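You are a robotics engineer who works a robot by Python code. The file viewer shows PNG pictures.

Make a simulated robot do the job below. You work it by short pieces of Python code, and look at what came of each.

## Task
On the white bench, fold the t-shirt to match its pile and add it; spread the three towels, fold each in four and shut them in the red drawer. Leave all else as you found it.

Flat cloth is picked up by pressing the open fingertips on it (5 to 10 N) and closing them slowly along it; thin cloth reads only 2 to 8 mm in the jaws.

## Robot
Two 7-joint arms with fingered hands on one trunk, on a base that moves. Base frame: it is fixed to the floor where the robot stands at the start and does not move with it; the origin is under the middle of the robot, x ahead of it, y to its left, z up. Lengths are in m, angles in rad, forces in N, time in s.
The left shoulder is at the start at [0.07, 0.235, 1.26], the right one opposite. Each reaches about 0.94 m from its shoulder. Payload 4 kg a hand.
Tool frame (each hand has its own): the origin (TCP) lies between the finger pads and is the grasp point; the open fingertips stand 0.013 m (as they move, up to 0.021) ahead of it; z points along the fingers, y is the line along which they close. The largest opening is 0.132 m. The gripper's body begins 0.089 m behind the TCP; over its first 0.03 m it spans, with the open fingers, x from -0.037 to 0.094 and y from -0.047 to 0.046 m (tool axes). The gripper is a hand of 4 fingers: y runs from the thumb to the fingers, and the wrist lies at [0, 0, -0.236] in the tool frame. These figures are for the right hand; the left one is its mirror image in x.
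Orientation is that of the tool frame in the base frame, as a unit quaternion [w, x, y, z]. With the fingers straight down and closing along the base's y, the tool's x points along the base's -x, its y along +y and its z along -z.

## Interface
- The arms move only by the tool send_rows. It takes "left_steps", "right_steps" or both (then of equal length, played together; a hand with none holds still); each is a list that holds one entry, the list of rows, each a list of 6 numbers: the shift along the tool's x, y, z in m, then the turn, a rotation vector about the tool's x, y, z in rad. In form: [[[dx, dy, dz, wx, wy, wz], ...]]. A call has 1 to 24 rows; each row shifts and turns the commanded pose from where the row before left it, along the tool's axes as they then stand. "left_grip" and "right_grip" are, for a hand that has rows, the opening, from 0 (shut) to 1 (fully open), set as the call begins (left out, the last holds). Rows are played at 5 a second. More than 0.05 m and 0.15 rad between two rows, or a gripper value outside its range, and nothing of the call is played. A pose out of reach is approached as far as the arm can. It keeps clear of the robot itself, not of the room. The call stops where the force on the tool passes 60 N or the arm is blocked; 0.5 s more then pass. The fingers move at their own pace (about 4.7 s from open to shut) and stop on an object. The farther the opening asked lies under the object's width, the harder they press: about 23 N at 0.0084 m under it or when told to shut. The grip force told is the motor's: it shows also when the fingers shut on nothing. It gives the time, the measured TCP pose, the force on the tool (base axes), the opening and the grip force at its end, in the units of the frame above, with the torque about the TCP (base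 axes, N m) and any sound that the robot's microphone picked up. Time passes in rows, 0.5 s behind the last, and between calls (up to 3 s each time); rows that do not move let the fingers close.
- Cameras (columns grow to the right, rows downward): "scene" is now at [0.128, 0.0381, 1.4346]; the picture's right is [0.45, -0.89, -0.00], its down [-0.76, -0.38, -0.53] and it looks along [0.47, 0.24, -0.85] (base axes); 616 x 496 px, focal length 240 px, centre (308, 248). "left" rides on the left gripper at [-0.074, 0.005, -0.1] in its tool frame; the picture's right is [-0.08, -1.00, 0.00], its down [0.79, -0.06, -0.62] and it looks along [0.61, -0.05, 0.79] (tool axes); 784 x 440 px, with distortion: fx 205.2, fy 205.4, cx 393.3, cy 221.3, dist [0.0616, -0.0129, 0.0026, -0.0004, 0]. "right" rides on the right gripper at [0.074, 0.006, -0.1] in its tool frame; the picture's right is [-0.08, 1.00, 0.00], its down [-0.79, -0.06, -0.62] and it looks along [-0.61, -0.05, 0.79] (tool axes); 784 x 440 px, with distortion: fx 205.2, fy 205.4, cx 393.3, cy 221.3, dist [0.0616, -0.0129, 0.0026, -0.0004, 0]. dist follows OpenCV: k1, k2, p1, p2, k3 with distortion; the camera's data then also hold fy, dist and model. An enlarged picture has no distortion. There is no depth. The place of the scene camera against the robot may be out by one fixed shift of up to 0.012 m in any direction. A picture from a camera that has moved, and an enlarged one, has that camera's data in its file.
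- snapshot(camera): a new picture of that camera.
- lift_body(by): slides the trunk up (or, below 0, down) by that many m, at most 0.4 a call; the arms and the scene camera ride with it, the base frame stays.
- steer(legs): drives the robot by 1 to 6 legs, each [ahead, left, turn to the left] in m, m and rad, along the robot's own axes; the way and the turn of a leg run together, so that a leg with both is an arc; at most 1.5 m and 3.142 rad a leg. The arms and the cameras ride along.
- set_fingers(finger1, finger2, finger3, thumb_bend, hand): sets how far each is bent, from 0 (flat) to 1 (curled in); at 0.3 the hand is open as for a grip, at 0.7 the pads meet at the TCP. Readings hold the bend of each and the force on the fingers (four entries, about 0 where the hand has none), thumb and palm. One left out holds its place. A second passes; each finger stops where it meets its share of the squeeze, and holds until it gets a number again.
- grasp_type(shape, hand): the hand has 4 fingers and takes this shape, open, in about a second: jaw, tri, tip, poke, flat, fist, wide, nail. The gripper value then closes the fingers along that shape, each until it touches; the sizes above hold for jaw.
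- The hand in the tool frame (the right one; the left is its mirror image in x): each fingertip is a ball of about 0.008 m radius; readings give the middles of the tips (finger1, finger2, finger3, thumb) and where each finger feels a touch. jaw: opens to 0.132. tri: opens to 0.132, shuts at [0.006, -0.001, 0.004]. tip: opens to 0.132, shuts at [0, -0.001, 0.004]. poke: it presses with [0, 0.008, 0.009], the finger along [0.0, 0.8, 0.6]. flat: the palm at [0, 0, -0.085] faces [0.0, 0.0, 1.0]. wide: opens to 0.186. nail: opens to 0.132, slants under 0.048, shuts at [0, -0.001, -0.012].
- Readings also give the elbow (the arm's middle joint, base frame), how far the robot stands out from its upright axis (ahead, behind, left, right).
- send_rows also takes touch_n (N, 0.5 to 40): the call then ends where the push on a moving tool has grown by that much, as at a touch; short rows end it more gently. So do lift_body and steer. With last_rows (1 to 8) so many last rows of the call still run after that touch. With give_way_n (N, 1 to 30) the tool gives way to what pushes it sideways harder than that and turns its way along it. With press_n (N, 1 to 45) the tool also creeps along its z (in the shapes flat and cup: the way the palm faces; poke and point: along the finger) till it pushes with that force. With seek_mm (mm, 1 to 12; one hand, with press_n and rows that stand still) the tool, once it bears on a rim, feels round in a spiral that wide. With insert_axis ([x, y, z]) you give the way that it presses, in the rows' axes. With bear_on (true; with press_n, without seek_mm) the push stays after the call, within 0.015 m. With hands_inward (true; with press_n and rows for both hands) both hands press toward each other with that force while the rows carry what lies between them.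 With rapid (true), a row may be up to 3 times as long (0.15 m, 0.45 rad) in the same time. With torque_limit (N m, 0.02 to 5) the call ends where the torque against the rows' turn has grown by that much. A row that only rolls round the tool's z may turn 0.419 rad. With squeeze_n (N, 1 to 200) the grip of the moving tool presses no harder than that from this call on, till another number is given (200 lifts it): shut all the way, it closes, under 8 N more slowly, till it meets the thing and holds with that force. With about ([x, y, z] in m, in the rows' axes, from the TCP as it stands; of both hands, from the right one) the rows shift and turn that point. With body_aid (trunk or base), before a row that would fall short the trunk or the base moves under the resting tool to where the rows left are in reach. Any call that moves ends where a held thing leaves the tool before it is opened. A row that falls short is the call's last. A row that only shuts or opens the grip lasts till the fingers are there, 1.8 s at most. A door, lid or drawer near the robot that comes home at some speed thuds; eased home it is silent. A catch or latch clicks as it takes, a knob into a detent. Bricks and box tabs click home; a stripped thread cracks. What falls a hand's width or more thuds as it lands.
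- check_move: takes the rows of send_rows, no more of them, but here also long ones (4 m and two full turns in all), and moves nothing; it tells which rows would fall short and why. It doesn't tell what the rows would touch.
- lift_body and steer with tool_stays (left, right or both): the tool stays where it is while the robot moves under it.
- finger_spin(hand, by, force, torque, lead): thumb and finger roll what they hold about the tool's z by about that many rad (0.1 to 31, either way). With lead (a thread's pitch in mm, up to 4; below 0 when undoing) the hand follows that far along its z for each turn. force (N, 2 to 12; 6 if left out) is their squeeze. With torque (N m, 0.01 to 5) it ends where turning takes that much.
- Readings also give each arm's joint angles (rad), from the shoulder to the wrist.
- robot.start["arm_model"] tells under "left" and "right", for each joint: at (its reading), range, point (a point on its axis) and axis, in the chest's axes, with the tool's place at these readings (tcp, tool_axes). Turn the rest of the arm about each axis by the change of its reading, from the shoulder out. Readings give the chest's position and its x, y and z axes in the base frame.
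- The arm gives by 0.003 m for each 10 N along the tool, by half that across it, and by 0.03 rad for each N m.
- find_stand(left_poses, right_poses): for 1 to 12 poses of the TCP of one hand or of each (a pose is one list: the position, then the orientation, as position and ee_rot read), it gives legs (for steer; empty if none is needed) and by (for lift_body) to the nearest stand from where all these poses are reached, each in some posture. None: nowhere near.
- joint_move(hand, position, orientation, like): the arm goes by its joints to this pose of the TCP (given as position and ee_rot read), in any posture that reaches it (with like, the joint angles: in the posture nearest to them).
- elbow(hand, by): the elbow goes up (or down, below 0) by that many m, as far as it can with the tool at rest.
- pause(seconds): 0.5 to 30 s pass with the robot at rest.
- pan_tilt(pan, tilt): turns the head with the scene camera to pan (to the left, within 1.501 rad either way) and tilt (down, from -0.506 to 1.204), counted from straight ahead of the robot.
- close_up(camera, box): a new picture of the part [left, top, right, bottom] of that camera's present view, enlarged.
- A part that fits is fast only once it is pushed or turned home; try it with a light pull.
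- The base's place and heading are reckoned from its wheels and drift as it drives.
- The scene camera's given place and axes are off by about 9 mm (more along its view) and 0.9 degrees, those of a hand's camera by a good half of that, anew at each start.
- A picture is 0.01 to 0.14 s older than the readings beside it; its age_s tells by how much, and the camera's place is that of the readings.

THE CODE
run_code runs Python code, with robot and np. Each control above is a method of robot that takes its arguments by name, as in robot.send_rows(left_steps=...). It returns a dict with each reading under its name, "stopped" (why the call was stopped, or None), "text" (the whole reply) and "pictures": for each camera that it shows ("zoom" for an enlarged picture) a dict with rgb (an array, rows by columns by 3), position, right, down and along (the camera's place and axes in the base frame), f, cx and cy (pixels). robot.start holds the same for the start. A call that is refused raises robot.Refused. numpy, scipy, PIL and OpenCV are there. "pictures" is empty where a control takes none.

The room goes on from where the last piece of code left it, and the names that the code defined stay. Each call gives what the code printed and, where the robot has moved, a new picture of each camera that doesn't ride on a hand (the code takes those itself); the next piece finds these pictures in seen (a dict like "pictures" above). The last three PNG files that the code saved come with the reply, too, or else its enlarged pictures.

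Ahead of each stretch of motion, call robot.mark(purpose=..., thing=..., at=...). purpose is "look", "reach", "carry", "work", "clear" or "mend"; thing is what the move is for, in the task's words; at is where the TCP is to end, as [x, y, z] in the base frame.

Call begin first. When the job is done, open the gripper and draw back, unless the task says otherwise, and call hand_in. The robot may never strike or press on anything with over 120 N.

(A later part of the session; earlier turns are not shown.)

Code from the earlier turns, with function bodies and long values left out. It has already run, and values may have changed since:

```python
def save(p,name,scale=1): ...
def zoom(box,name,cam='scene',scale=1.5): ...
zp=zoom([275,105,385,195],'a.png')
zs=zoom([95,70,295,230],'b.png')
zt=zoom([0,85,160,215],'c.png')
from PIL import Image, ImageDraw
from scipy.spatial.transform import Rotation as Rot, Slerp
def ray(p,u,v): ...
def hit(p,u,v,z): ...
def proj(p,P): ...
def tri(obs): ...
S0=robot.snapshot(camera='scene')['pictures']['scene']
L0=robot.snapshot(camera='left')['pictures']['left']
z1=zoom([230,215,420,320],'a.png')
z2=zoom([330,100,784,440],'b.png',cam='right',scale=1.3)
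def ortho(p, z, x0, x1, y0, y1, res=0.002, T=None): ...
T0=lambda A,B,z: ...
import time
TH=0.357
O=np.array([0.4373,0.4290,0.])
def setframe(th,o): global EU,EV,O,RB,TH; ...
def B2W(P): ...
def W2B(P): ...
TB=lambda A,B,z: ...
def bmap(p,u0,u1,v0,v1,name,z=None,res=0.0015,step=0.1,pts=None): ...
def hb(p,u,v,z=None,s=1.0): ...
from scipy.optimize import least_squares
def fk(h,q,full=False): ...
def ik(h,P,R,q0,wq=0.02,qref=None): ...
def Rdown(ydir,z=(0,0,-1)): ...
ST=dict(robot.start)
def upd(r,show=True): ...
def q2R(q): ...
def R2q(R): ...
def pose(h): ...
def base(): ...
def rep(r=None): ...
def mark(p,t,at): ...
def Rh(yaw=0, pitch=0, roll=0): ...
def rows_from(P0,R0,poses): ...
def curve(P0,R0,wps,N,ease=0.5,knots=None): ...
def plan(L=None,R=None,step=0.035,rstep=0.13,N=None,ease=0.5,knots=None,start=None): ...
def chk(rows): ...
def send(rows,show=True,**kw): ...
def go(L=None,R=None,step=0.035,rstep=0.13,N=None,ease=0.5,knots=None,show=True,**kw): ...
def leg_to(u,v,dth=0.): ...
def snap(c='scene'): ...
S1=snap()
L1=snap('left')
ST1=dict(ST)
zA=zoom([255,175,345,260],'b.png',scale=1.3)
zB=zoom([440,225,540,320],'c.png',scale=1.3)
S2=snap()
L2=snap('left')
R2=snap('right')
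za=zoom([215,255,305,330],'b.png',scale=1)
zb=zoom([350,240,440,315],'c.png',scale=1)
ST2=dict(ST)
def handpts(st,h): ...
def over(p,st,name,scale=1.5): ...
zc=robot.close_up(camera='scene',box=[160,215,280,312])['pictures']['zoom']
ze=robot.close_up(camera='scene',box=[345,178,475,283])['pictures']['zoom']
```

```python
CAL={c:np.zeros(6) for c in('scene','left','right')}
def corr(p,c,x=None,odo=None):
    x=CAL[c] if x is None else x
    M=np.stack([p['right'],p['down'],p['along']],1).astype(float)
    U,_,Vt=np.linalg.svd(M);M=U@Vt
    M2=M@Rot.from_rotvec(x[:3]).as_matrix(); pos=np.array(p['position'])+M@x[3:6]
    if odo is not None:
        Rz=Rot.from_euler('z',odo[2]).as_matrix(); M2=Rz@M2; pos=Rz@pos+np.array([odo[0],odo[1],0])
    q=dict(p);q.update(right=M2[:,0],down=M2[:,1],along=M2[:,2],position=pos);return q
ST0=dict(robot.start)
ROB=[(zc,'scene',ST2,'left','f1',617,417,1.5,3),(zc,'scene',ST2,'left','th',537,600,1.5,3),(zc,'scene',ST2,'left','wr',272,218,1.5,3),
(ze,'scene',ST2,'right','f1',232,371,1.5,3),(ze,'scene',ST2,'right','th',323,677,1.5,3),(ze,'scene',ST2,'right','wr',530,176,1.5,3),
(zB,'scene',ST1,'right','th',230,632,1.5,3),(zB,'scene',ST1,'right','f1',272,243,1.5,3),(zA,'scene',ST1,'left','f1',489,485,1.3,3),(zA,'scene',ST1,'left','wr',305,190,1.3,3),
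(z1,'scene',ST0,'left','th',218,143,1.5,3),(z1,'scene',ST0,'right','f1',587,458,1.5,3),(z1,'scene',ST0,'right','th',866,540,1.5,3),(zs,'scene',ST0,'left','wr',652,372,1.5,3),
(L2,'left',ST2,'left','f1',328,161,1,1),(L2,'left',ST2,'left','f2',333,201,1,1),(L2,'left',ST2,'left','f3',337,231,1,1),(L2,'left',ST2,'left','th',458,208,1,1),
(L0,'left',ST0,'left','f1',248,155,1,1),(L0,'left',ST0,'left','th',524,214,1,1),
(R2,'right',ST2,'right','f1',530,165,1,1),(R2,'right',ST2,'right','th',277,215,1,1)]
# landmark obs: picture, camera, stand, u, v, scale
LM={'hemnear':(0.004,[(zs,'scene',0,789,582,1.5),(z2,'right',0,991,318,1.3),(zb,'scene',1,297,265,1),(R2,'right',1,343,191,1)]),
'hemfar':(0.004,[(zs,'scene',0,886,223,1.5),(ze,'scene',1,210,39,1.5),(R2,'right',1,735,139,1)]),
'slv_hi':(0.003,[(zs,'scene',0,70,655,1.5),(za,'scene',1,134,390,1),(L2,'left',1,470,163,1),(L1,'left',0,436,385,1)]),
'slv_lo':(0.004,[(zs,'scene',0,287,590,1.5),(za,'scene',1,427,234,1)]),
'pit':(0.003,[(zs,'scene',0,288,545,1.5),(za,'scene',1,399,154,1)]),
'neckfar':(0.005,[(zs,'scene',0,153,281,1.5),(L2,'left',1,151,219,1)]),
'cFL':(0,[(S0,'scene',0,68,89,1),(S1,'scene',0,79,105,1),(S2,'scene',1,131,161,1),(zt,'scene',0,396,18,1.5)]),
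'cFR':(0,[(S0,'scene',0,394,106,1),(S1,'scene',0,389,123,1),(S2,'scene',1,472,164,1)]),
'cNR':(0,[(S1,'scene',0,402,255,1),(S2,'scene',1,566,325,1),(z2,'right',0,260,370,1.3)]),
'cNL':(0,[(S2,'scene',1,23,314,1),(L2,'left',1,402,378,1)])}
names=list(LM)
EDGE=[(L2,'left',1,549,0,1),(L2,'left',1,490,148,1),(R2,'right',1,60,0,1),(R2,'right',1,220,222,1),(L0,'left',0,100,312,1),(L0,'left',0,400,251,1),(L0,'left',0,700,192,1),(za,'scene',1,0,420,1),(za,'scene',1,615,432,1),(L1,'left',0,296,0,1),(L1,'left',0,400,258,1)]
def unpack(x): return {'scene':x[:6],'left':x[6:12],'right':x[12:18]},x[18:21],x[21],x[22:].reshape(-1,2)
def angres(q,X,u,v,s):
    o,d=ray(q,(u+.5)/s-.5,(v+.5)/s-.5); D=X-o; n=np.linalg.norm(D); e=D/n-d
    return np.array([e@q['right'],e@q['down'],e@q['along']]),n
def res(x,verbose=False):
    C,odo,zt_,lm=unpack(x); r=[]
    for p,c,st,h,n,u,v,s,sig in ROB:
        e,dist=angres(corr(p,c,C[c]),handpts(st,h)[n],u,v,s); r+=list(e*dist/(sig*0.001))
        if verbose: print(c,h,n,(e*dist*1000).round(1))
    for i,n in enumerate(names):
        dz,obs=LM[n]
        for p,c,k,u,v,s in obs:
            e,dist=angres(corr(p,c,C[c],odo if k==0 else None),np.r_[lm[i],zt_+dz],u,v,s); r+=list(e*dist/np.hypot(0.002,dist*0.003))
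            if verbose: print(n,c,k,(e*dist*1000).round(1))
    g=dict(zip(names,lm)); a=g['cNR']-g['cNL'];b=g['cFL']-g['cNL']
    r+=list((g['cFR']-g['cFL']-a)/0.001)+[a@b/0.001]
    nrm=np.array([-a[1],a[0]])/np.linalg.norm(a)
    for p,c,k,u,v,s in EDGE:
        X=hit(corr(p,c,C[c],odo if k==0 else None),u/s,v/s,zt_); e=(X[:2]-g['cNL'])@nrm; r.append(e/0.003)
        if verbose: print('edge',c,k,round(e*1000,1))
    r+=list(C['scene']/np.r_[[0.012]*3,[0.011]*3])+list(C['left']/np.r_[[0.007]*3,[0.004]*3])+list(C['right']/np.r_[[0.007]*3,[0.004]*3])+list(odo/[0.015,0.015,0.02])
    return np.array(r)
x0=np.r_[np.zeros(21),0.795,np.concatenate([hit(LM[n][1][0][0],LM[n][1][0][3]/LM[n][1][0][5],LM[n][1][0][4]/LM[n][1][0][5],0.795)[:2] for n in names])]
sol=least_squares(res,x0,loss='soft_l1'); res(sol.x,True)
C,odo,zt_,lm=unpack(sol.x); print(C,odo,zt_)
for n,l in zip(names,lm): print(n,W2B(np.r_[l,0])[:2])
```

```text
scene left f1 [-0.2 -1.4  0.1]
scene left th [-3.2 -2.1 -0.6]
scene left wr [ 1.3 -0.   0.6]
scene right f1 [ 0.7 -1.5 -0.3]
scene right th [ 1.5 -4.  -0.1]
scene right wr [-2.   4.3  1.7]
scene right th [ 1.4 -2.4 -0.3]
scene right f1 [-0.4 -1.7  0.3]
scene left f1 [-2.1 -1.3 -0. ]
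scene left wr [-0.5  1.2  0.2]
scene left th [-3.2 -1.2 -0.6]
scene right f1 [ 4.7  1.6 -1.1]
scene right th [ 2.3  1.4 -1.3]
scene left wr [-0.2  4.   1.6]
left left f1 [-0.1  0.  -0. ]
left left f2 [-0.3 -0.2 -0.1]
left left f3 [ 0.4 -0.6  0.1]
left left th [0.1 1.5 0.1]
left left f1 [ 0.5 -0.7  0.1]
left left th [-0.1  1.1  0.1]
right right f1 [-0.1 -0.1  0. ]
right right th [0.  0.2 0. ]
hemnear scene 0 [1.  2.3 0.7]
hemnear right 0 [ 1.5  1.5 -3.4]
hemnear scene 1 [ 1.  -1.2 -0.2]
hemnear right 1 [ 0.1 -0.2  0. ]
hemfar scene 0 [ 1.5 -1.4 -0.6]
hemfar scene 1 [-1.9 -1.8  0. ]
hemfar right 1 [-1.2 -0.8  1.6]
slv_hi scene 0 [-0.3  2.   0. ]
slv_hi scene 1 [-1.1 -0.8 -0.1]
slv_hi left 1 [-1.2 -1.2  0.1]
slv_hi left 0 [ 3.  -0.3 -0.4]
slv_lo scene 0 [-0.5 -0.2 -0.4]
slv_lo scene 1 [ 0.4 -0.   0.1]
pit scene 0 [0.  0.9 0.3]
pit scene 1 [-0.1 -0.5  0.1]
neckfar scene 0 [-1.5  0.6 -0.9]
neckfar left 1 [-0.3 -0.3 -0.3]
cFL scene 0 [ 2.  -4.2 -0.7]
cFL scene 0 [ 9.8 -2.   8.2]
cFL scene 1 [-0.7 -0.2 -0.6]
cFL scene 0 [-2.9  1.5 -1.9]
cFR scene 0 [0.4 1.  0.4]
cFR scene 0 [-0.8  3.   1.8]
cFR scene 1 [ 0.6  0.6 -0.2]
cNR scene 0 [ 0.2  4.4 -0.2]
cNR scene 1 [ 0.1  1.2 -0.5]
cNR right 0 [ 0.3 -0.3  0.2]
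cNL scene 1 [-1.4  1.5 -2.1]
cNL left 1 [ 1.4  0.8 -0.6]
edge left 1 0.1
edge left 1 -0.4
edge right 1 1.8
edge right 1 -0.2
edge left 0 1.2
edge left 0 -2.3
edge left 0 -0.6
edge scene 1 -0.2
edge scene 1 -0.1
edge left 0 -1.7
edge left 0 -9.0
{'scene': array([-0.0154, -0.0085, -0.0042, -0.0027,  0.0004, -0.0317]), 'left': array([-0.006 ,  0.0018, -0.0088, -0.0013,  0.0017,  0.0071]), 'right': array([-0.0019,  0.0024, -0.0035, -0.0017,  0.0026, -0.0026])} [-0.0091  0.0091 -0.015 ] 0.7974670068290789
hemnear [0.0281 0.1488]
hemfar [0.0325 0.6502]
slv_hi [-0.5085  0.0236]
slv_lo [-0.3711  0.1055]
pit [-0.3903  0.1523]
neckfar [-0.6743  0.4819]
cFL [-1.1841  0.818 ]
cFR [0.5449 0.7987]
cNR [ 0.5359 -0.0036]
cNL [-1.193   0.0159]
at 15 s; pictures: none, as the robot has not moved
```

```python
CAL={k:v.copy() for k,v in C.items()}; ZT=0.7975
g=dict(zip(names,lm)); a=g['cNR']-g['cNL']
th=np.arctan2(a[0],-a[1]); o=g['cNR']-a/np.linalg.norm(a)*0.536
setframe(th,np.r_[o,0]); print(TH,O)
CORN={n:W2B(np.r_[g[n],0])[:2] for n in('cNL','cNR','cFL','cFR')};print(CORN)
def snap(c='scene'): return corr(robot.snapshot(camera=c)['pictures'][c],c)
def zoom(box,name=None,cam='scene',scale=1.5):
    p=corr(robot.close_up(camera=cam,box=[int(b) for b in box])['pictures']['zoom'],cam)
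    if name: save(p,name,scale)
    return p
def hb(p,u,v,z=None,s=1.0): return W2B(hit(p,(u+.5)/s-.5,(v+.5)/s-.5,ZT if z is None else z))
def zoomB(u0,u1,v0,v1,z=None,cam='scene',name=None,scale=1.5):
    p=snap(cam); z=ZT if z is None else z
    uv=proj(p,B2W([[u0,v0,z],[u1,v0,z],[u0,v1,z],[u1,v1,z]])); H,W=p['rgb'].shape[:2]
    lo=np.maximum(uv.min(0),0);hi=np.minimum(uv.max(0),[W,H])
    return zoom([lo[0],lo[1],hi[0],hi[1]],name,cam,scale)
def top(u0,u1,v0,v1,name='a.png',z=None,res=0.001,step=0.05,pts=None):
    p=zoomB(u0,u1,v0,v1,z); bmap(p,u0,u1,v0,v1,name,z,res,step,pts); return p
zsc=corr(zs,'scene',odo=odo)
for n,(u,v) in dict(hemfar=(886,223),hemnear=(789,582),pitfar=(497,199),slvfar_lo=(527,173),slvfar_hi=(438,125),shfar=(275,207),neckfar=(153,281),necknear=(70,383),shnear=(52,490),slvnear_hi=(70,655),slvnear_lo=(287,590),pitnear=(288,545)).items():
    print(n,hb(zsc,u,v,ZT+0.004,1.5))
zpc=corr(zp,'scene',odo=odo); zec=corr(ze,'scene'); R2c=corr(R2,'right')
for n,obs in dict(FL=[(zpc,275/1.5,85/1.5),(zec,384/1.5,28/1.5)],FR=[(zpc,768/1.5,149/1.5),(zec,830/1.5,67/1.5)],neckL=[(zpc,397/1.5,86/1.5),(zec,470/1.5,17/1.5)],neckR=[(zpc,660/1.5,119/1.5),(zec,706/1.5,37/1.5),(R2c,676,228)],NR=[(zpc,686/1.5,567/1.5),(R2c,440,333)],U=[(zpc,612/1.5,432/1.5),(zec,822/1.5,365/1.5)]).items():
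    X,e=tri(obs); print(n,W2B(X),np.round(e,4))
p=top(-0.75,0.5,-0.05,0.85,res=0.0011)
bmap(zpc,0.0,0.5,0.2,0.72,'b.png',z=0.84,res=0.0007,step=0.05)
rep()
```

```text
0.3457738052353085 [0.4396 0.4299 0.    ]
{'cNL': array([-1.193, -0.   ]), 'cNR': array([0.536, 0.   ]), 'cFL': array([-1.1931,  0.8022]), 'cFR': array([0.5359, 0.8023])}
hemfar [0.0243 0.6449 0.8015]
hemnear [0.0248 0.1497 0.8015]
pitfar [-0.3882  0.646   0.8015]
slvfar_lo [-0.3725  0.6966  0.8015]
slvfar_hi [-0.5027  0.7798  0.8015]
shfar [-0.6145  0.608   0.8015]
neckfar [-0.6789  0.4736  0.8015]
necknear [-0.6787  0.3193  0.8015]
shnear [-0.6198  0.1859  0.8015]
slvnear_hi [-0.5085  0.0171  0.8015]
slvnear_lo [-0.3712  0.0986  0.8015]
pitnear [-0.3917  0.1458  0.8015]
FL [0.1257 0.6191 0.834 ] [0.0001 0.0001]
FR [0.3931 0.5863 0.8347] [0. 0.]
neckL [0.1909 0.6475 0.8204] [0.0005 0.0005]
neckR [0.3238 0.7497 0.7562] [0.0234 0.0783 0.0998]
NR [0.3543 0.2725 0.834 ] [0.0059 0.0059]
U [0.3168 0.3577 0.8269] [0.0021 0.0021]
t=15.2 stopped=None base=[-0.255 -0.363  0.013] chestz=1.349
  l P=[-0.4984  0.0755  0.9214] y=[-0.01  0.99  0.15] z=[-0.    0.15 -0.99] F=[-0.2  0.1  0.1] op=0.0553 gf=0.0 ff=[0.0, 0.1, 0.1, 0.0, 0.0, 0.0] q=[-0.05 -0.11  0.12  2.16 -0.23 -1.96  0.08]
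  r P=[-0.0173  0.1931  0.9204] y=[-0.01  0.99  0.15] z=[-0.    0.15 -0.99] F=[ 0.1 -0.   0.3] op=0.1320 gf=0.0 ff=[0.1, 0.0, 0.1, 0.0, 0.0, 0.0] q=[ 0.24 -0.02  0.06  1.8  -0.09 -1.89  0.02]
at 15 s; pictures: a.png, b.png
```

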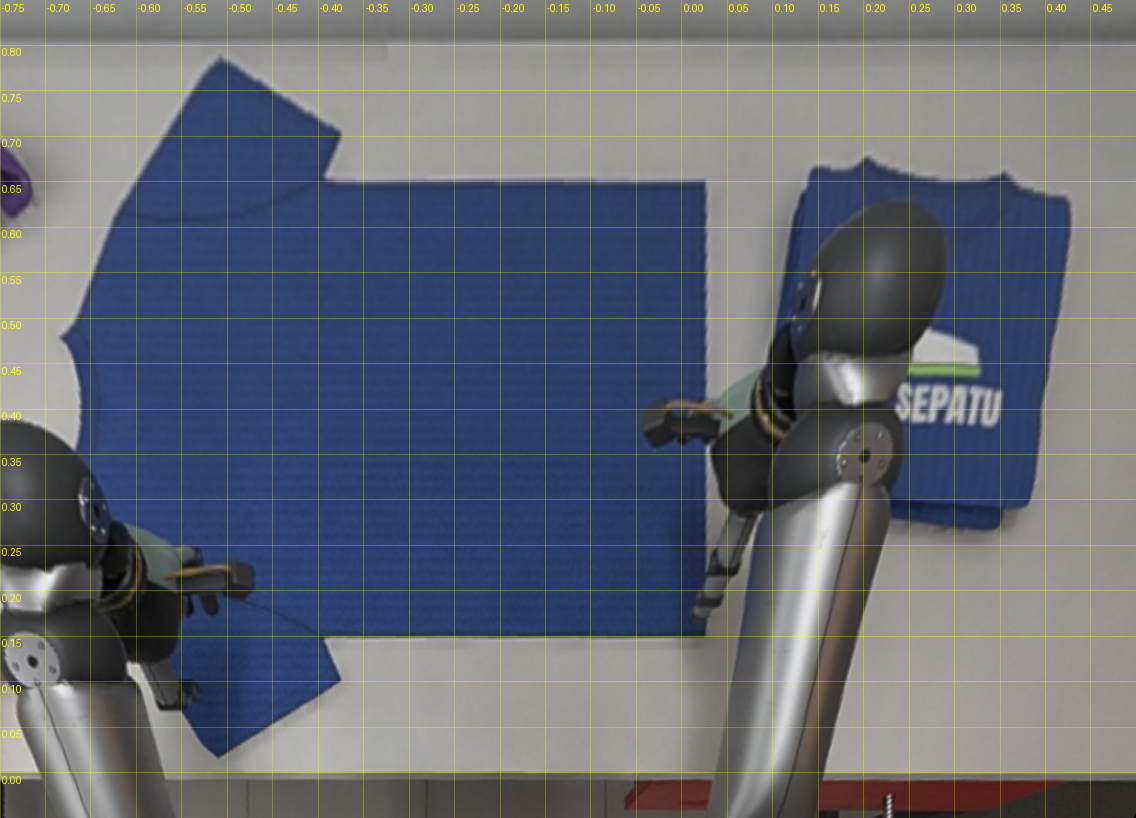

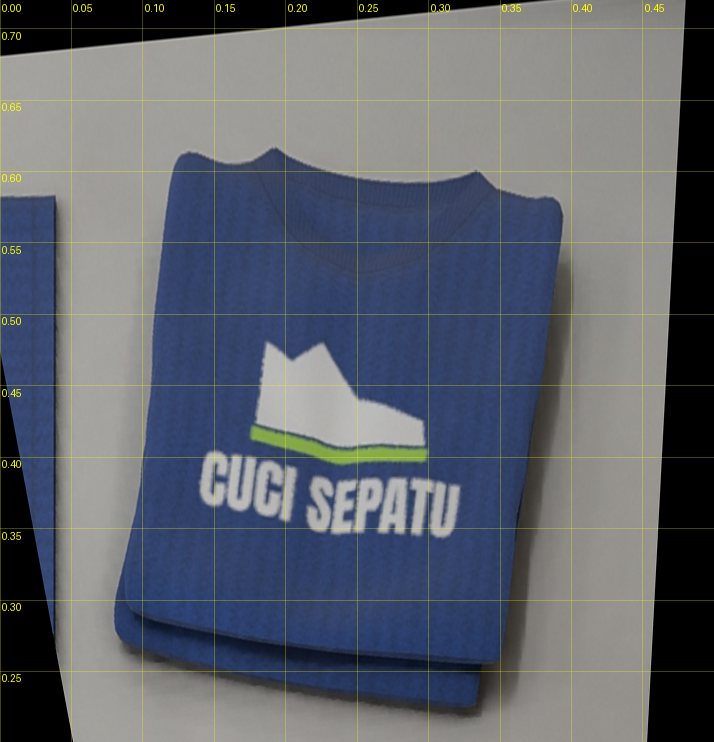

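```python
def still(n): return [[0.]*6 for _ in range(n)]
def hands(*names):
    ims=[np.asarray(snap(c)['rgb']) for c in('left','right')]
    Image.fromarray(np.vstack(ims)).save(names[0] if names else 'h.png')
mark('reach','t-shirt',[-0.506,0.068,0.816])
go(L=[([-0.506,0.068,0.826],Rh())],R=[([-0.005,0.191,0.826],Rh())],N=12,right_grip=0.42)
r=send({'left':still(6),'right':still(6)},press_n=6)
print(r['text'][-900:])
hands()
```

```text
t=17.9 stopped=None base=[-0.255 -0.363  0.013] chestz=1.349
  l P=[-0.5067  0.0682  0.8257] y=[ 0.  1. -0.] z=[ 0. -0. -1.] F=[ 0.1 -0.   0.3] op=0.0553 gf=0.0 ff=[0.1, 0.1, 0.0, 0.0, 0.0, 0.1] q=[-0.05 -0.07  0.12  1.89 -0.23 -1.84  0.08]
  r P=[-0.0054  0.1909  0.8255] y=[-0.  1.  0.] z=[-0.  0. -1.] F=[ 0.2 -0.1 -0.2] op=0.0549 gf=0.1 ff=[0.0, 0.0, 0.0, 0.1, 0.0, 0.0] q=[ 0.27  0.    0.07  1.51 -0.08 -1.77  0.02]
   left joints allow a turn about the tool's z of [1.047, -3.665]
   right joints allow a turn about the tool's z of [4.014, -4.014]
t=19.6 stopped=None base=[-0.255 -0.363  0.013] chestz=1.349
  l P=[-0.5064  0.0681  0.8161] y=[0.   1.   0.01] z=[ 0.    0.01 -1.  ] F=[0.5 0.2 5.6] op=0.0555 gf=0.0 ff=[0.0, 0.0, 0.1, 0.0, 0.0, 0.0] q=[-0.06 -0.06  0.12  1.87 -0.23 -1.8   0.09]
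  r P=[-0.005   0.1914  0.8167] y=[-0.    1.    0.01] z=[-0.    0.01 -1.  ] F=[-0.2 -0.5  4.9] op=0.0550 gf=0.1 ff=[0.0, 0.0, 0.0, 0.0, 0.0, 0.1] q=[ 0.27  0.    0.07  1.48 -0.08 -1.74  0.02]
   left_mean force [0.27, -0.12, 2.03]
   right_mean force [-0.17, -0.05, 2.27]
   left joints allow a turn about the tool's z of [1.222, -3.84]
   right joints allow a turn about the tool's z of [4.014, -4.014]
]
right_force: [-0.5, 0.0, 4.9]
right_mean force: [-0.17, -0.05, 2.27]
right_torque: [0.05, -0.17, 0.01]
right_opening: 0.055
right_gripper_force: 0.1
right_shape: jaw
right_bend: [0.54, 0.53, 0.54, 0.53]
right_finger forces: [0.0, 0.0, 0.0, 0.0, 0.0, 0.1]
right_fingertips: [[0.0234, 0.0352, 0.0048], [-0.0006, 0.0352, 0.0052], [-0.0235, 0.0351, 0.0052], [0.0004, -0.0372, 0.0037]]
right_joint angles: [0.269, 0.003, 0.07, 1.477, -0.08, -1.738, 0.019]
right_elbow: [0.2739, 0.39, 1.023]
left joints allow a turn about the tool's z of: [1.222, -3.84]
right joints allow a turn about the tool's z of: [4.014, -4.014]
trunk travel left (down, up): [-0.828, 0.112]
robot x, y, heading: [0.0117, 0.5466, 0.359]
stands out: [0.62, 0.29, 0.3, 0.3]
chest position: [0.0117, 0.5476, 1.3489]
chest axes: [[0.9367, 0.3501, -0.0015], [-0.3501, 0.9367, 0.0], [0.0014, 0.0005, 1.0]]
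head pan, tilt: [0.002, 0.951]
at 20 s; pictures: scene, h.png
```

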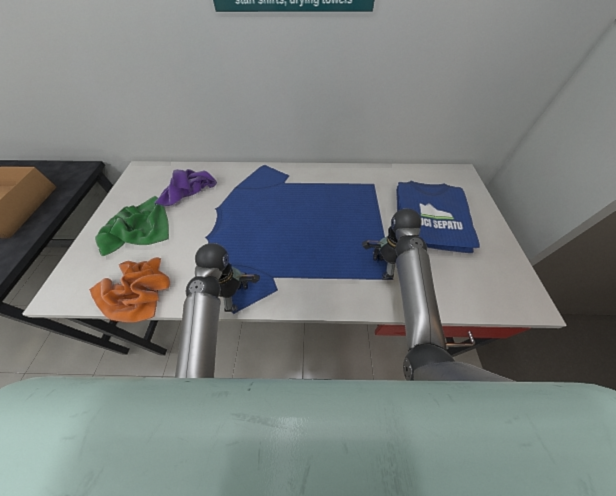

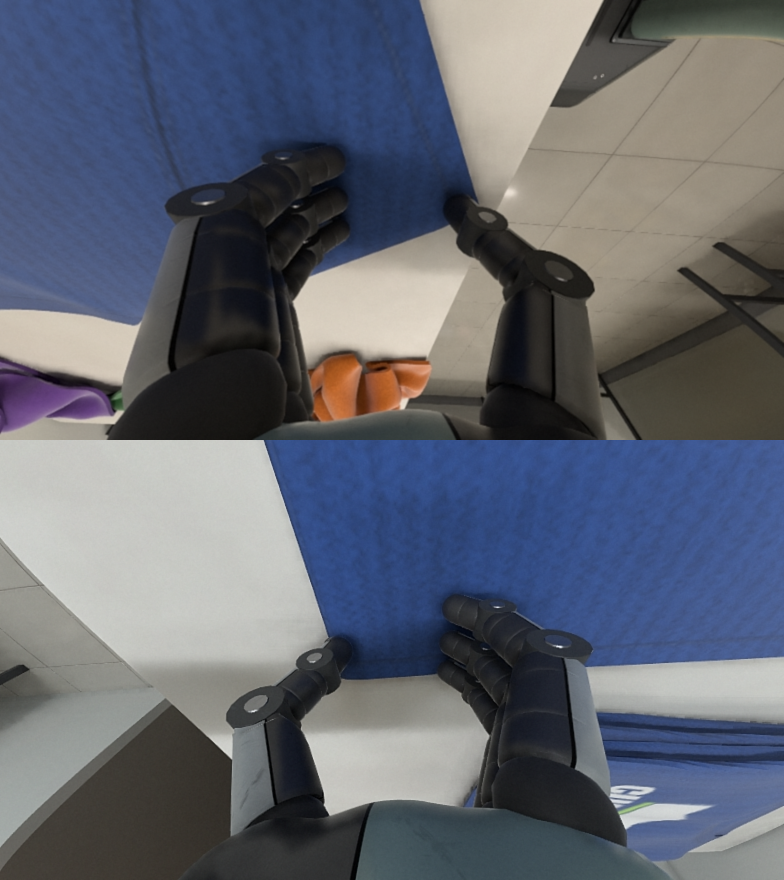

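```python
mark('work','t-shirt',[-0.506,0.09,0.816])
rows=[[0,0.0022,0,0,0,0]]*10+still(4)
r=send({'left':rows,'right':rows},press_n=7,left_grip=0,right_grip=0)
print(ST['left_fingertips'],ST['right_fingertips'])
hands()
zoom([250,100,550,310],'a.png',cam='left',scale=1);zoom([250,100,550,310],'b.png',cam='right',scale=1)
```

```text
t=23.0 stopped=None base=[-0.255 -0.363  0.013] chestz=1.349
  l P=[-0.5063  0.0912  0.8171] y=[0. 1. 0.] z=[ 0.  0. -1.] F=[0.1 1.1 7.2] op=0.0000 gf=12.0 ff=[0.0, 0.1, 0.0, 0.0, 0.0, 0.0] q=[ 0.   -0.05  0.11  1.8  -0.22 -1.8   0.09]
  r P=[-0.0049  0.2142  0.8164] y=[-0.  1.  0.] z=[-0.  0. -1.] F=[-0.5  0.1  6.3] op=0.0000 gf=22.7 ff=[0.1, 0.1, 0.1, 0.1, 0.1, 0.1] q=[ 0.34  0.01  0.06  1.38 -0.08 -1.72  0.02]
   left_mean force [0.77, -0.2, 7.76]
   right_mean force [0.78, 0.4, 7.58]
   left joints allow a turn about the tool's z of [1.571, -3.84]
   right joints allow a turn about the tool's z of [4.189, -4.189]
[[-0.0227, 0.001, 0.0058], [0.0006, 0.0082, 0.0057], [0.0224, 0.0028, 0.0048], [-0.0001, -0.0105, 0.0037]] [[0.0226, 0.0016, 0.0055], [0.0001, 0.0105, 0.0057], [-0.0226, 0.0021, 0.0035], [-0.0005, -0.01, 0.0036]]
at 24 s; pictures: scene, h.png, a.png, b.png
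```

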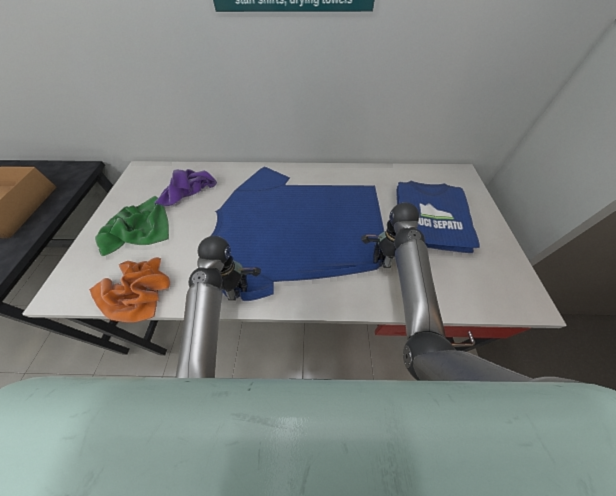

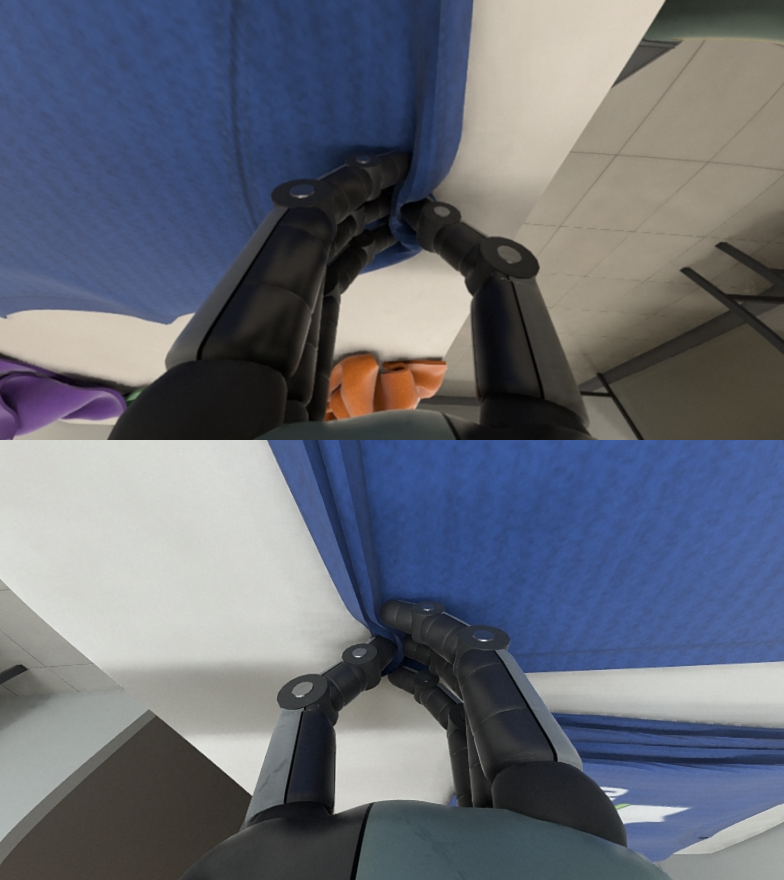

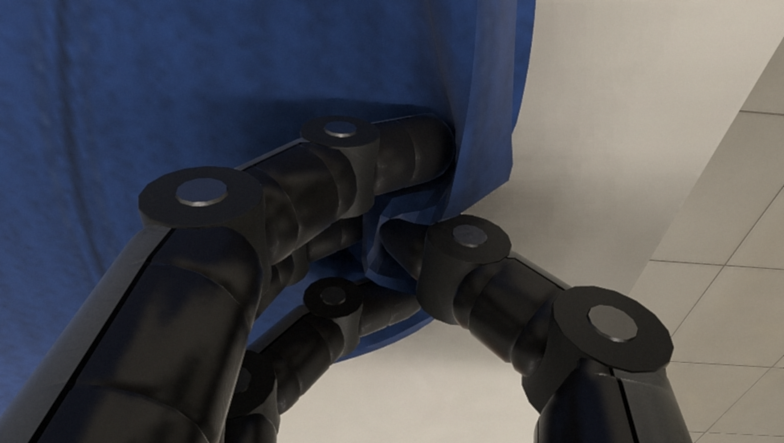

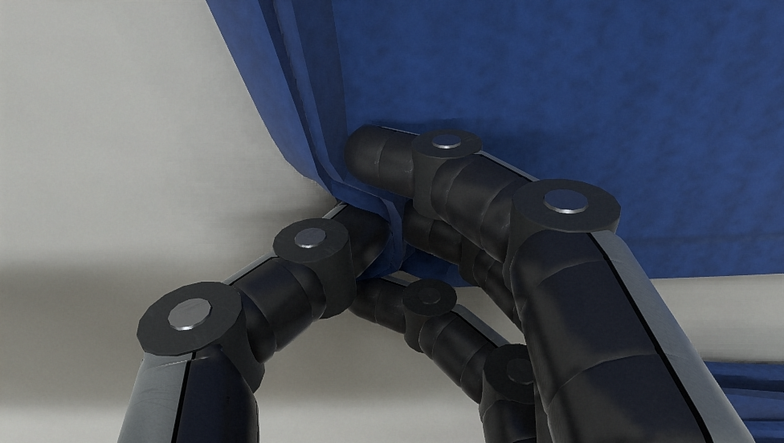

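```python
t0=time.time()
PL,_=pose('left');PR,_=pose('right')
mark('work','t-shirt',PL+[0,-0.17,0.018])
rows=plan(L=[(PL+[0,-0.015,0.016],Rh()),(PL+[0,-0.17,0.018],Rh())],R=[(PR+[0,-0.015,0.016],Rh()),(PR+[0,-0.17,0.018],Rh())],step=0.02)
c=chk(rows)
if 'fall short' not in c['text']:
    send(rows)
    hands()
    p=top(-0.8,0.2,-0.15,0.75,res=0.001)
print(time.time()-t0)
```

```text
12 rows: every row is in reach
left fingertips at the last pose, as now bent (base frame): [[0.194, 0.854, 0.831], [0.203, 0.882, 0.827], [0.178, 0.898, 0.832], [0.186, 0.876, 0.829]]
right fingertips at the last pose, as now bent (base frame): [[0.469, 0.47, 0.827], [0.488, 0.453, 0.826], [0.479, 0.425, 0.831], [0.471, 0.447, 0.828]]
t=26.7 stopped=None base=[-0.255 -0.363  0.013] chestz=1.349
  l P=[-0.5054 -0.0802  0.8323] y=[0. 1. 0.] z=[-0.  0. -1.] F=[1.  0.9 0.1] op=0.0000 gf=23.8 ff=[0.0, 0.0, 0.0, 0.0, 0.0, 0.0] q=[-0.49 -0.13  0.15  2.27 -0.24 -1.77  0.03]
  r P=[-0.0058  0.0425  0.8317] y=[0. 1. 0.] z=[ 0.  0. -1.] F=[-0.7 -0.4  0.2] op=0.0000 gf=23.2 ff=[0.0, 0.0, 0.0, 0.0, 0.0, 0.0] q=[-0.14 -0.04  0.09  2.   -0.08 -1.85 -0.  ]
   left joints allow a turn about the tool's z of [0.175, -3.316]
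   right joints allow a turn about the tool's z of [3.665, -1.222]
89.97451853752136
at 27 s; pictures: scene, h.png, a.png
```

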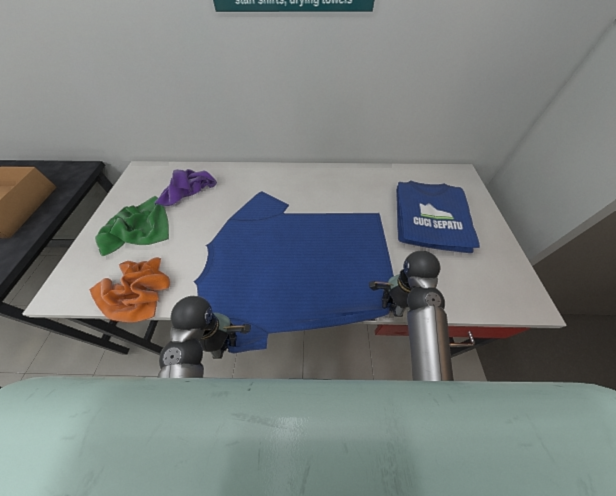

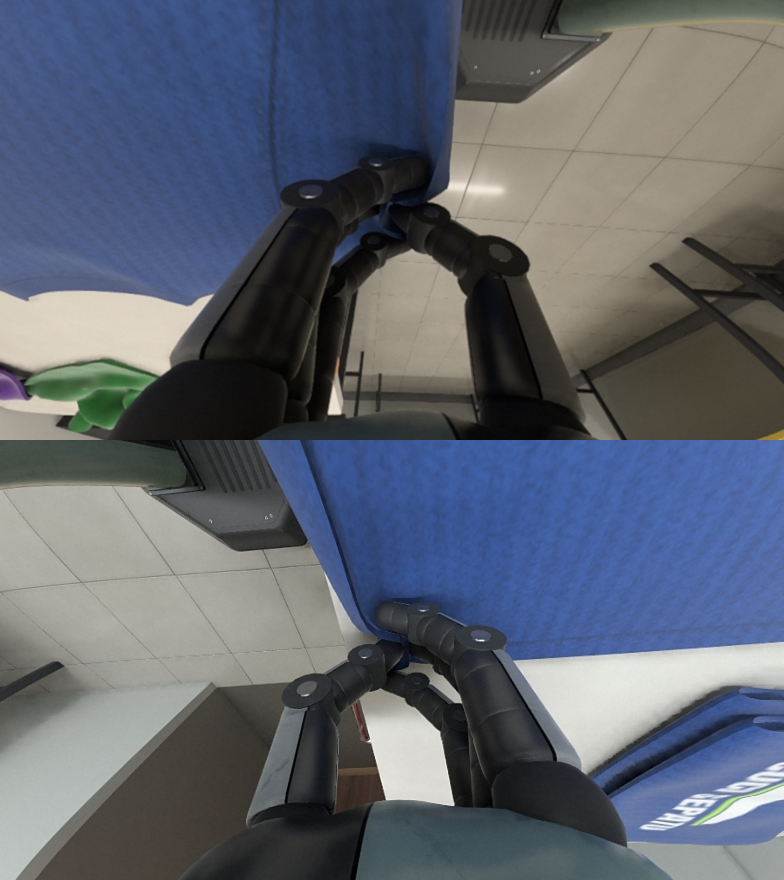

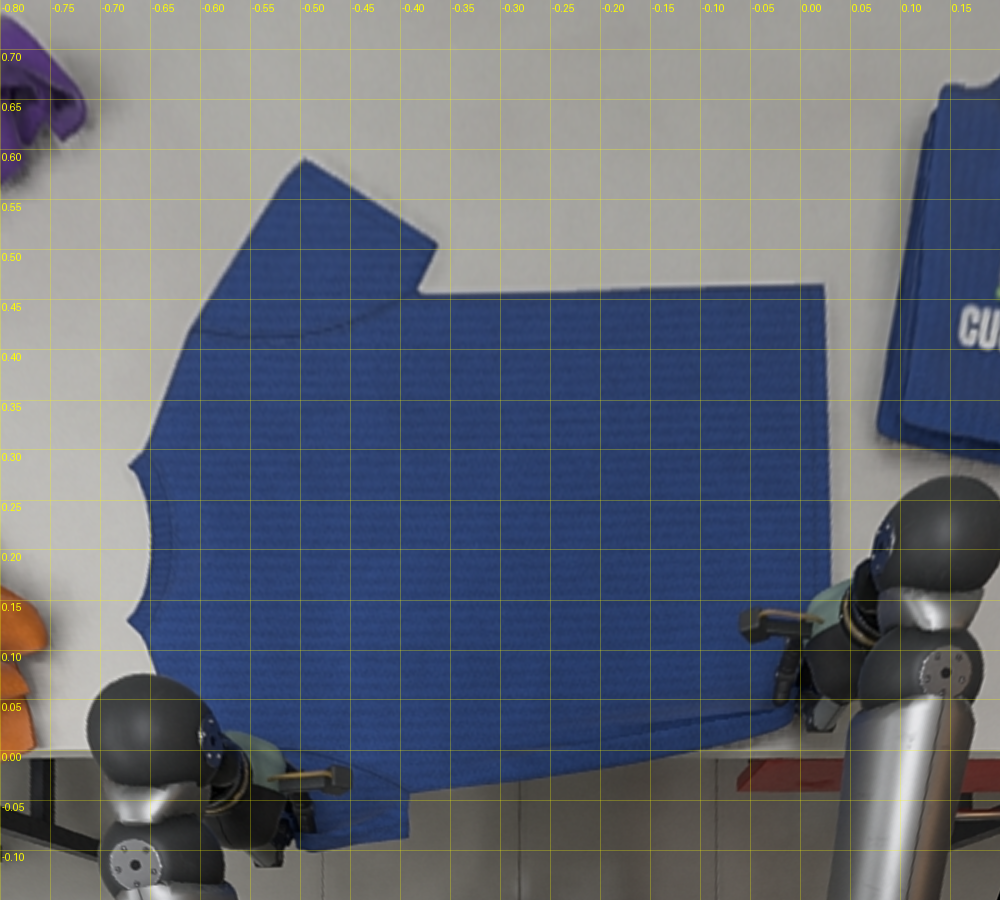

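```python
t0=time.time()
PL,_=pose('left');PR,_=pose('right')
def arc(P0,P1,h,R0,R1,n=8,rs=0.4):
    out=[]; sl=Slerp([0,1],Rot.from_matrix(np.array([R0,R1])))
    for i in range(1,n+1):
        a=np.pi*i/n; s=(1-np.cos(a))/2
        P=P0+(P1-P0)*s; P[2]+=h*np.sin(a)
        out.append((P,sl(np.clip((i/n-rs)/(1-rs),0,1)).as_matrix()))
    return out
tl=np.array([-0.508,0.220,0.828]); tr=np.array([-0.006,0.120,0.828])
mark('work','t-shirt',tl)
rows=plan(L=arc(PL,tl,0.08,Rh(),Rh(pitch=-15)),R=arc(PR,tr,0.024,Rh(),Rh(pitch=-20)),N=20,knots=np.linspace(0,1,9),ease=0.3)
c=chk(rows)
if 'fall short' not in c['text']:
    send(rows)
    hands()
    p=top(-0.8,0.2,-0.1,0.65,res=0.001)
print(time.time()-t0)
```

```text
20 rows: left hand would fall short: row 7, 8, 9, 10, 11, 12, 13, 14 (row 7: joint 6 at its end (1 is at the shoulder); short by 0.016 m and 0.0 rad; another posture of the arm reaches the last pose; with body_aid the robot looks for a place from which the rows are in reach)
right hand would fall short: row 13, 14, 15, 16 (row 13: joint 6 at its end (1 is at the shoulder); short by 0.006 m and 0.035 rad; another posture of the arm reaches the last pose; with body_aid the robot looks for a place from which the rows are in reach)
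left fingertips at the last pose, as now bent (base frame): [[0.475, 0.959, 0.828], [0.484, 0.987, 0.817], [0.46, 1.003, 0.829], [0.47, 0.982, 0.826]]
right fingertips at the last pose, as now bent (base frame): [[0.54, 0.496, 0.826], [0.562, 0.479, 0.817], [0.553, 0.452, 0.83], [0.546, 0.474, 0.827]]
0.36788415908813477
at 27 s; pictures: scene
```

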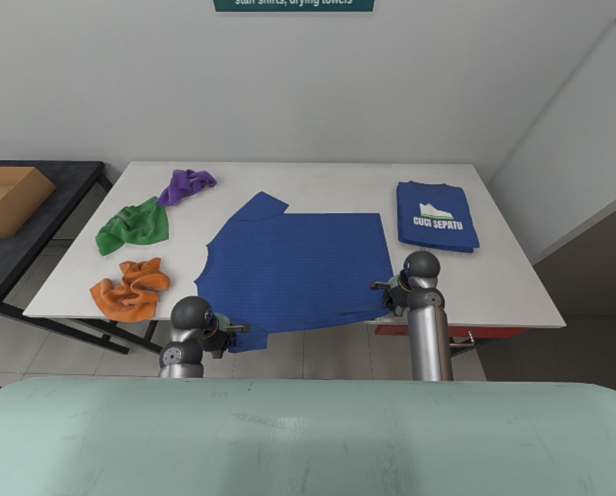

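```python
t0=time.time()
def arcp(P0,P1,h,pitches,yaw=0,n=8):
    out=[]
    for i in range(1,n+1):
        a=np.pi*i/n; s=(1-np.cos(a))/2
        P=np.array(P0)+(np.array(P1)-P0)*s; P[2]+=h*np.sin(a)
        out.append((P,Rh(yaw,np.interp(i/n,np.linspace(0,1,len(pitches)),pitches))))
    return out
def ok(rows):
    t=chk(rows)['text']; return 'fall short' not in t
rows=plan(L=arcp(PL,tl,0.075,[0,4,3,-3,-14]),R=arcp(PR,tr,0.022,[0,0,-3,-9,-16]),N=20,knots=np.linspace(0,1,9),ease=0.3)
if ok(rows):
    send(rows)
    hands()
    p=top(-0.8,0.2,-0.1,0.65,res=0.001)
print(time.time()-t0)
```

```text
20 rows: left hand would fall short: row 11 (row 11: joint 6 at its end (1 is at the shoulder); short by 0.008 m and 0.0 rad; another posture of the arm reaches the last pose; with body_aid the robot looks for a place from which the rows are in reach)
right hand would fall short: row 17 (row 17: joint 6 at its end (1 is at the shoulder); short by 0.004 m and 0.035 rad; another posture of the arm reaches the last pose; with body_aid the robot looks for a place from which the rows are in reach)
left fingertips at the last pose, as now bent (base frame): [[0.475, 0.959, 0.828], [0.484, 0.987, 0.817], [0.46, 1.003, 0.829], [0.47, 0.982, 0.826]]
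right fingertips at the last pose, as now bent (base frame): [[0.54, 0.496, 0.825], [0.562, 0.479, 0.817], [0.552, 0.451, 0.829], [0.546, 0.474, 0.827]]
0.3107938766479492
at 27 s; pictures: scene
```

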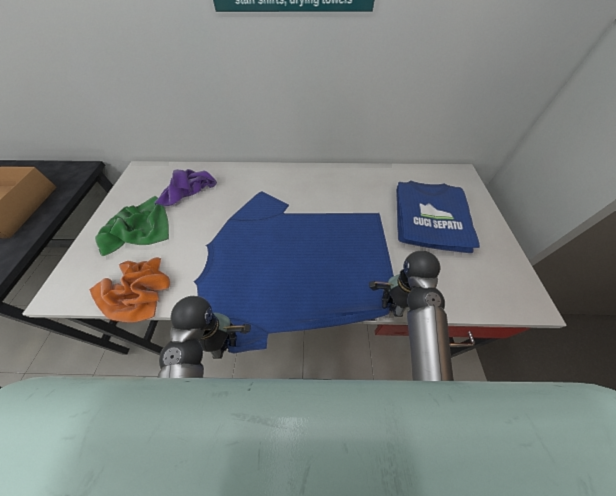

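```python
t0=time.time()
rows=plan(L=arcp(PL,tl,0.075,[0,5,6,0,-12]),R=arcp(PR,tr,0.022,[0,0,-2,-7,-13]),N=20,knots=np.linspace(0,1,9),ease=0.3)
if ok(rows):
    send(rows)
    hands()
    p=top(-0.8,0.2,-0.1,0.65,res=0.001)
print(time.time()-t0)
```

```text
20 rows: every row is in reach
left fingertips at the last pose, as now bent (base frame): [[0.475, 0.959, 0.828], [0.484, 0.987, 0.818], [0.46, 1.003, 0.829], [0.47, 0.982, 0.826]]
right fingertips at the last pose, as now bent (base frame): [[0.54, 0.496, 0.825], [0.563, 0.48, 0.818], [0.552, 0.452, 0.829], [0.546, 0.474, 0.826]]
t=32.0 stopped=None base=[-0.255 -0.363  0.013] chestz=1.349
  l P=[-0.509   0.2205  0.8268] y=[-0.    0.98 -0.21] z=[ 0.   -0.21 -0.98] F=[ 1.  -0.1  0.2] op=0.0000 gf=23.0 ff=[0.0, 0.1, 0.1, 0.0, 0.0, 0.1] q=[ 0.54  0.    0.07  1.1  -0.16 -1.85  0.1 ]
  r P=[-0.0046  0.121   0.827 ] y=[ 0.    0.97 -0.23] z=[ 0.   -0.23 -0.97] F=[-1.2  0.2  0.3] op=0.0000 gf=23.2 ff=[0.0, 0.0, 0.1, 0.0, 0.0, 0.0] q=[ 0.22 -0.    0.07  1.56 -0.07 -2.    0.01]
   left joints allow a turn about the tool's z of [4.189, -4.363]
   right joints allow a turn about the tool's z of [3.142, -3.142]
144.5691397190094
at 32 s; pictures: scene, h.png, a.png
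```

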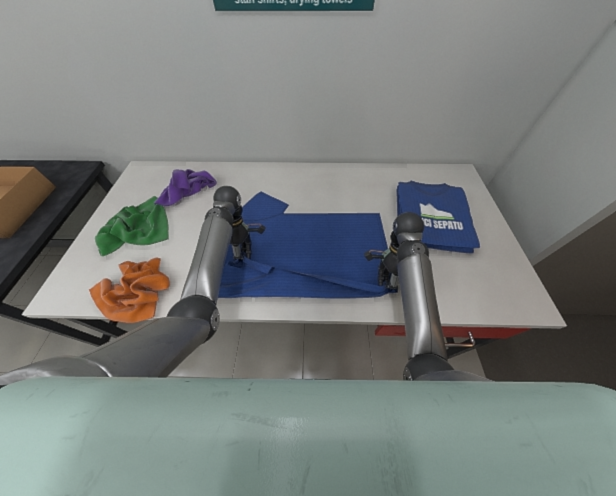

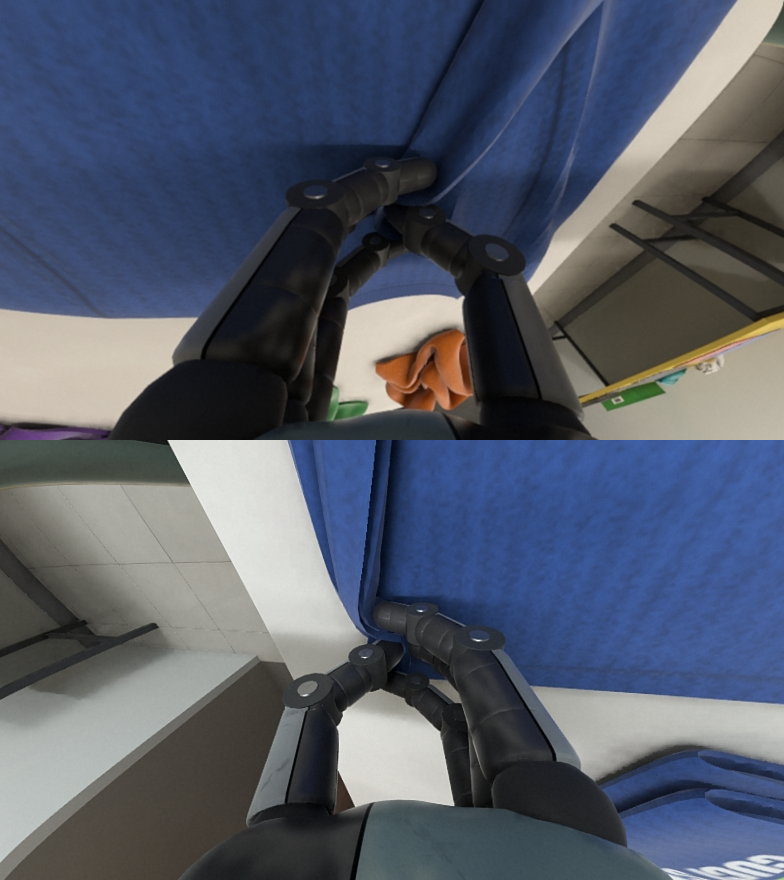

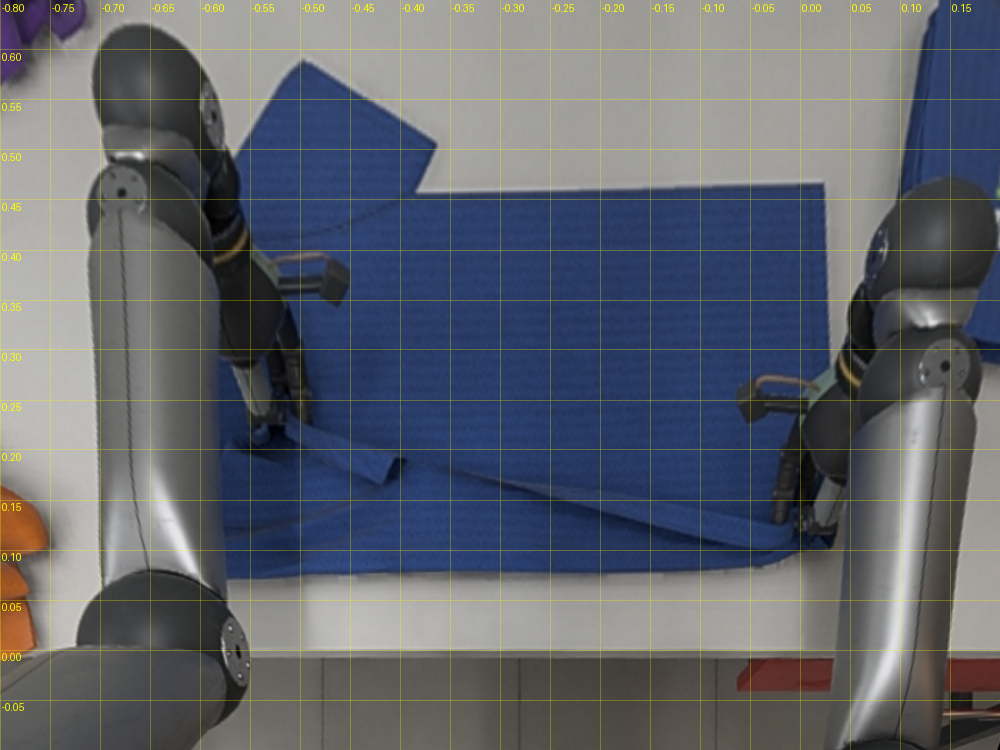

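```python
t0=time.time()
PL,RL=pose('left');PR,RR=pose('right')
mark('clear','t-shirt',PL+[0,0.11,0.08])
kn=[0,0.12,0.45,0.75,1]
rows=plan(L=[(PL+[0,0.001,0],RL),(PL+[0,0.025,0.001],Rh(pitch=-3)),(PL+[0,0.085,0.006],Rh(pitch=5)),(PL+[0,0.11,0.07],Rh(pitch=8))],
          R=[(PR+[0,0.001,0],RR),(PR+[0,0.025,0.001],Rh(pitch=-3)),(PR+[0,0.085,0.006],Rh(pitch=5)),(PR+[0,0.11,0.07],Rh(pitch=8))],N=16,knots=kn,ease=0)
if ok(rows):
    send(rows,left_grip=0.36,right_grip=0.36)
    hands()
    p=top(-0.8,0.2,-0.1,0.65,res=0.001)
print(time.time()-t0)
```

```text
16 rows: every row is in reach
left fingertips at the last pose, as now bent (base frame): [[0.576, 0.996, 0.896], [0.593, 1.026, 0.891], [0.562, 1.04, 0.896], [0.576, 1.02, 0.896]]
right fingertips at the last pose, as now bent (base frame): [[0.644, 0.533, 0.894], [0.669, 0.518, 0.893], [0.656, 0.489, 0.896], [0.651, 0.512, 0.894]]
t=36.5 stopped=None base=[-0.255 -0.363  0.013] chestz=1.349
  l P=[-0.5099  0.33    0.8968] y=[-0.    0.99  0.14] z=[-0.    0.14 -0.99] F=[0.1 0.3 0. ] op=0.0478 gf=0.1 ff=[0.0, 0.0, 0.0, 0.1, 0.0, 0.0] q=[ 0.65  0.01  0.04  1.13 -0.16 -1.64  0.1 ]
  r P=[-0.0056  0.231   0.8964] y=[-0.    0.99  0.13] z=[-0.    0.13 -0.99] F=[ 0.3 -0.3  0. ] op=0.0478 gf=0.2 ff=[0.0, 0.0, 0.0, 0.0, 0.0, 0.0] q=[ 0.33 -0.    0.07  1.61 -0.07 -1.81  0.  ]
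   left joints allow a turn about the tool's z of [5.585, -5.585]
   right joints allow a turn about the tool's z of [4.014, -3.84]
121.97039127349854
at 37 s; pictures: scene, h.png, a.png
```

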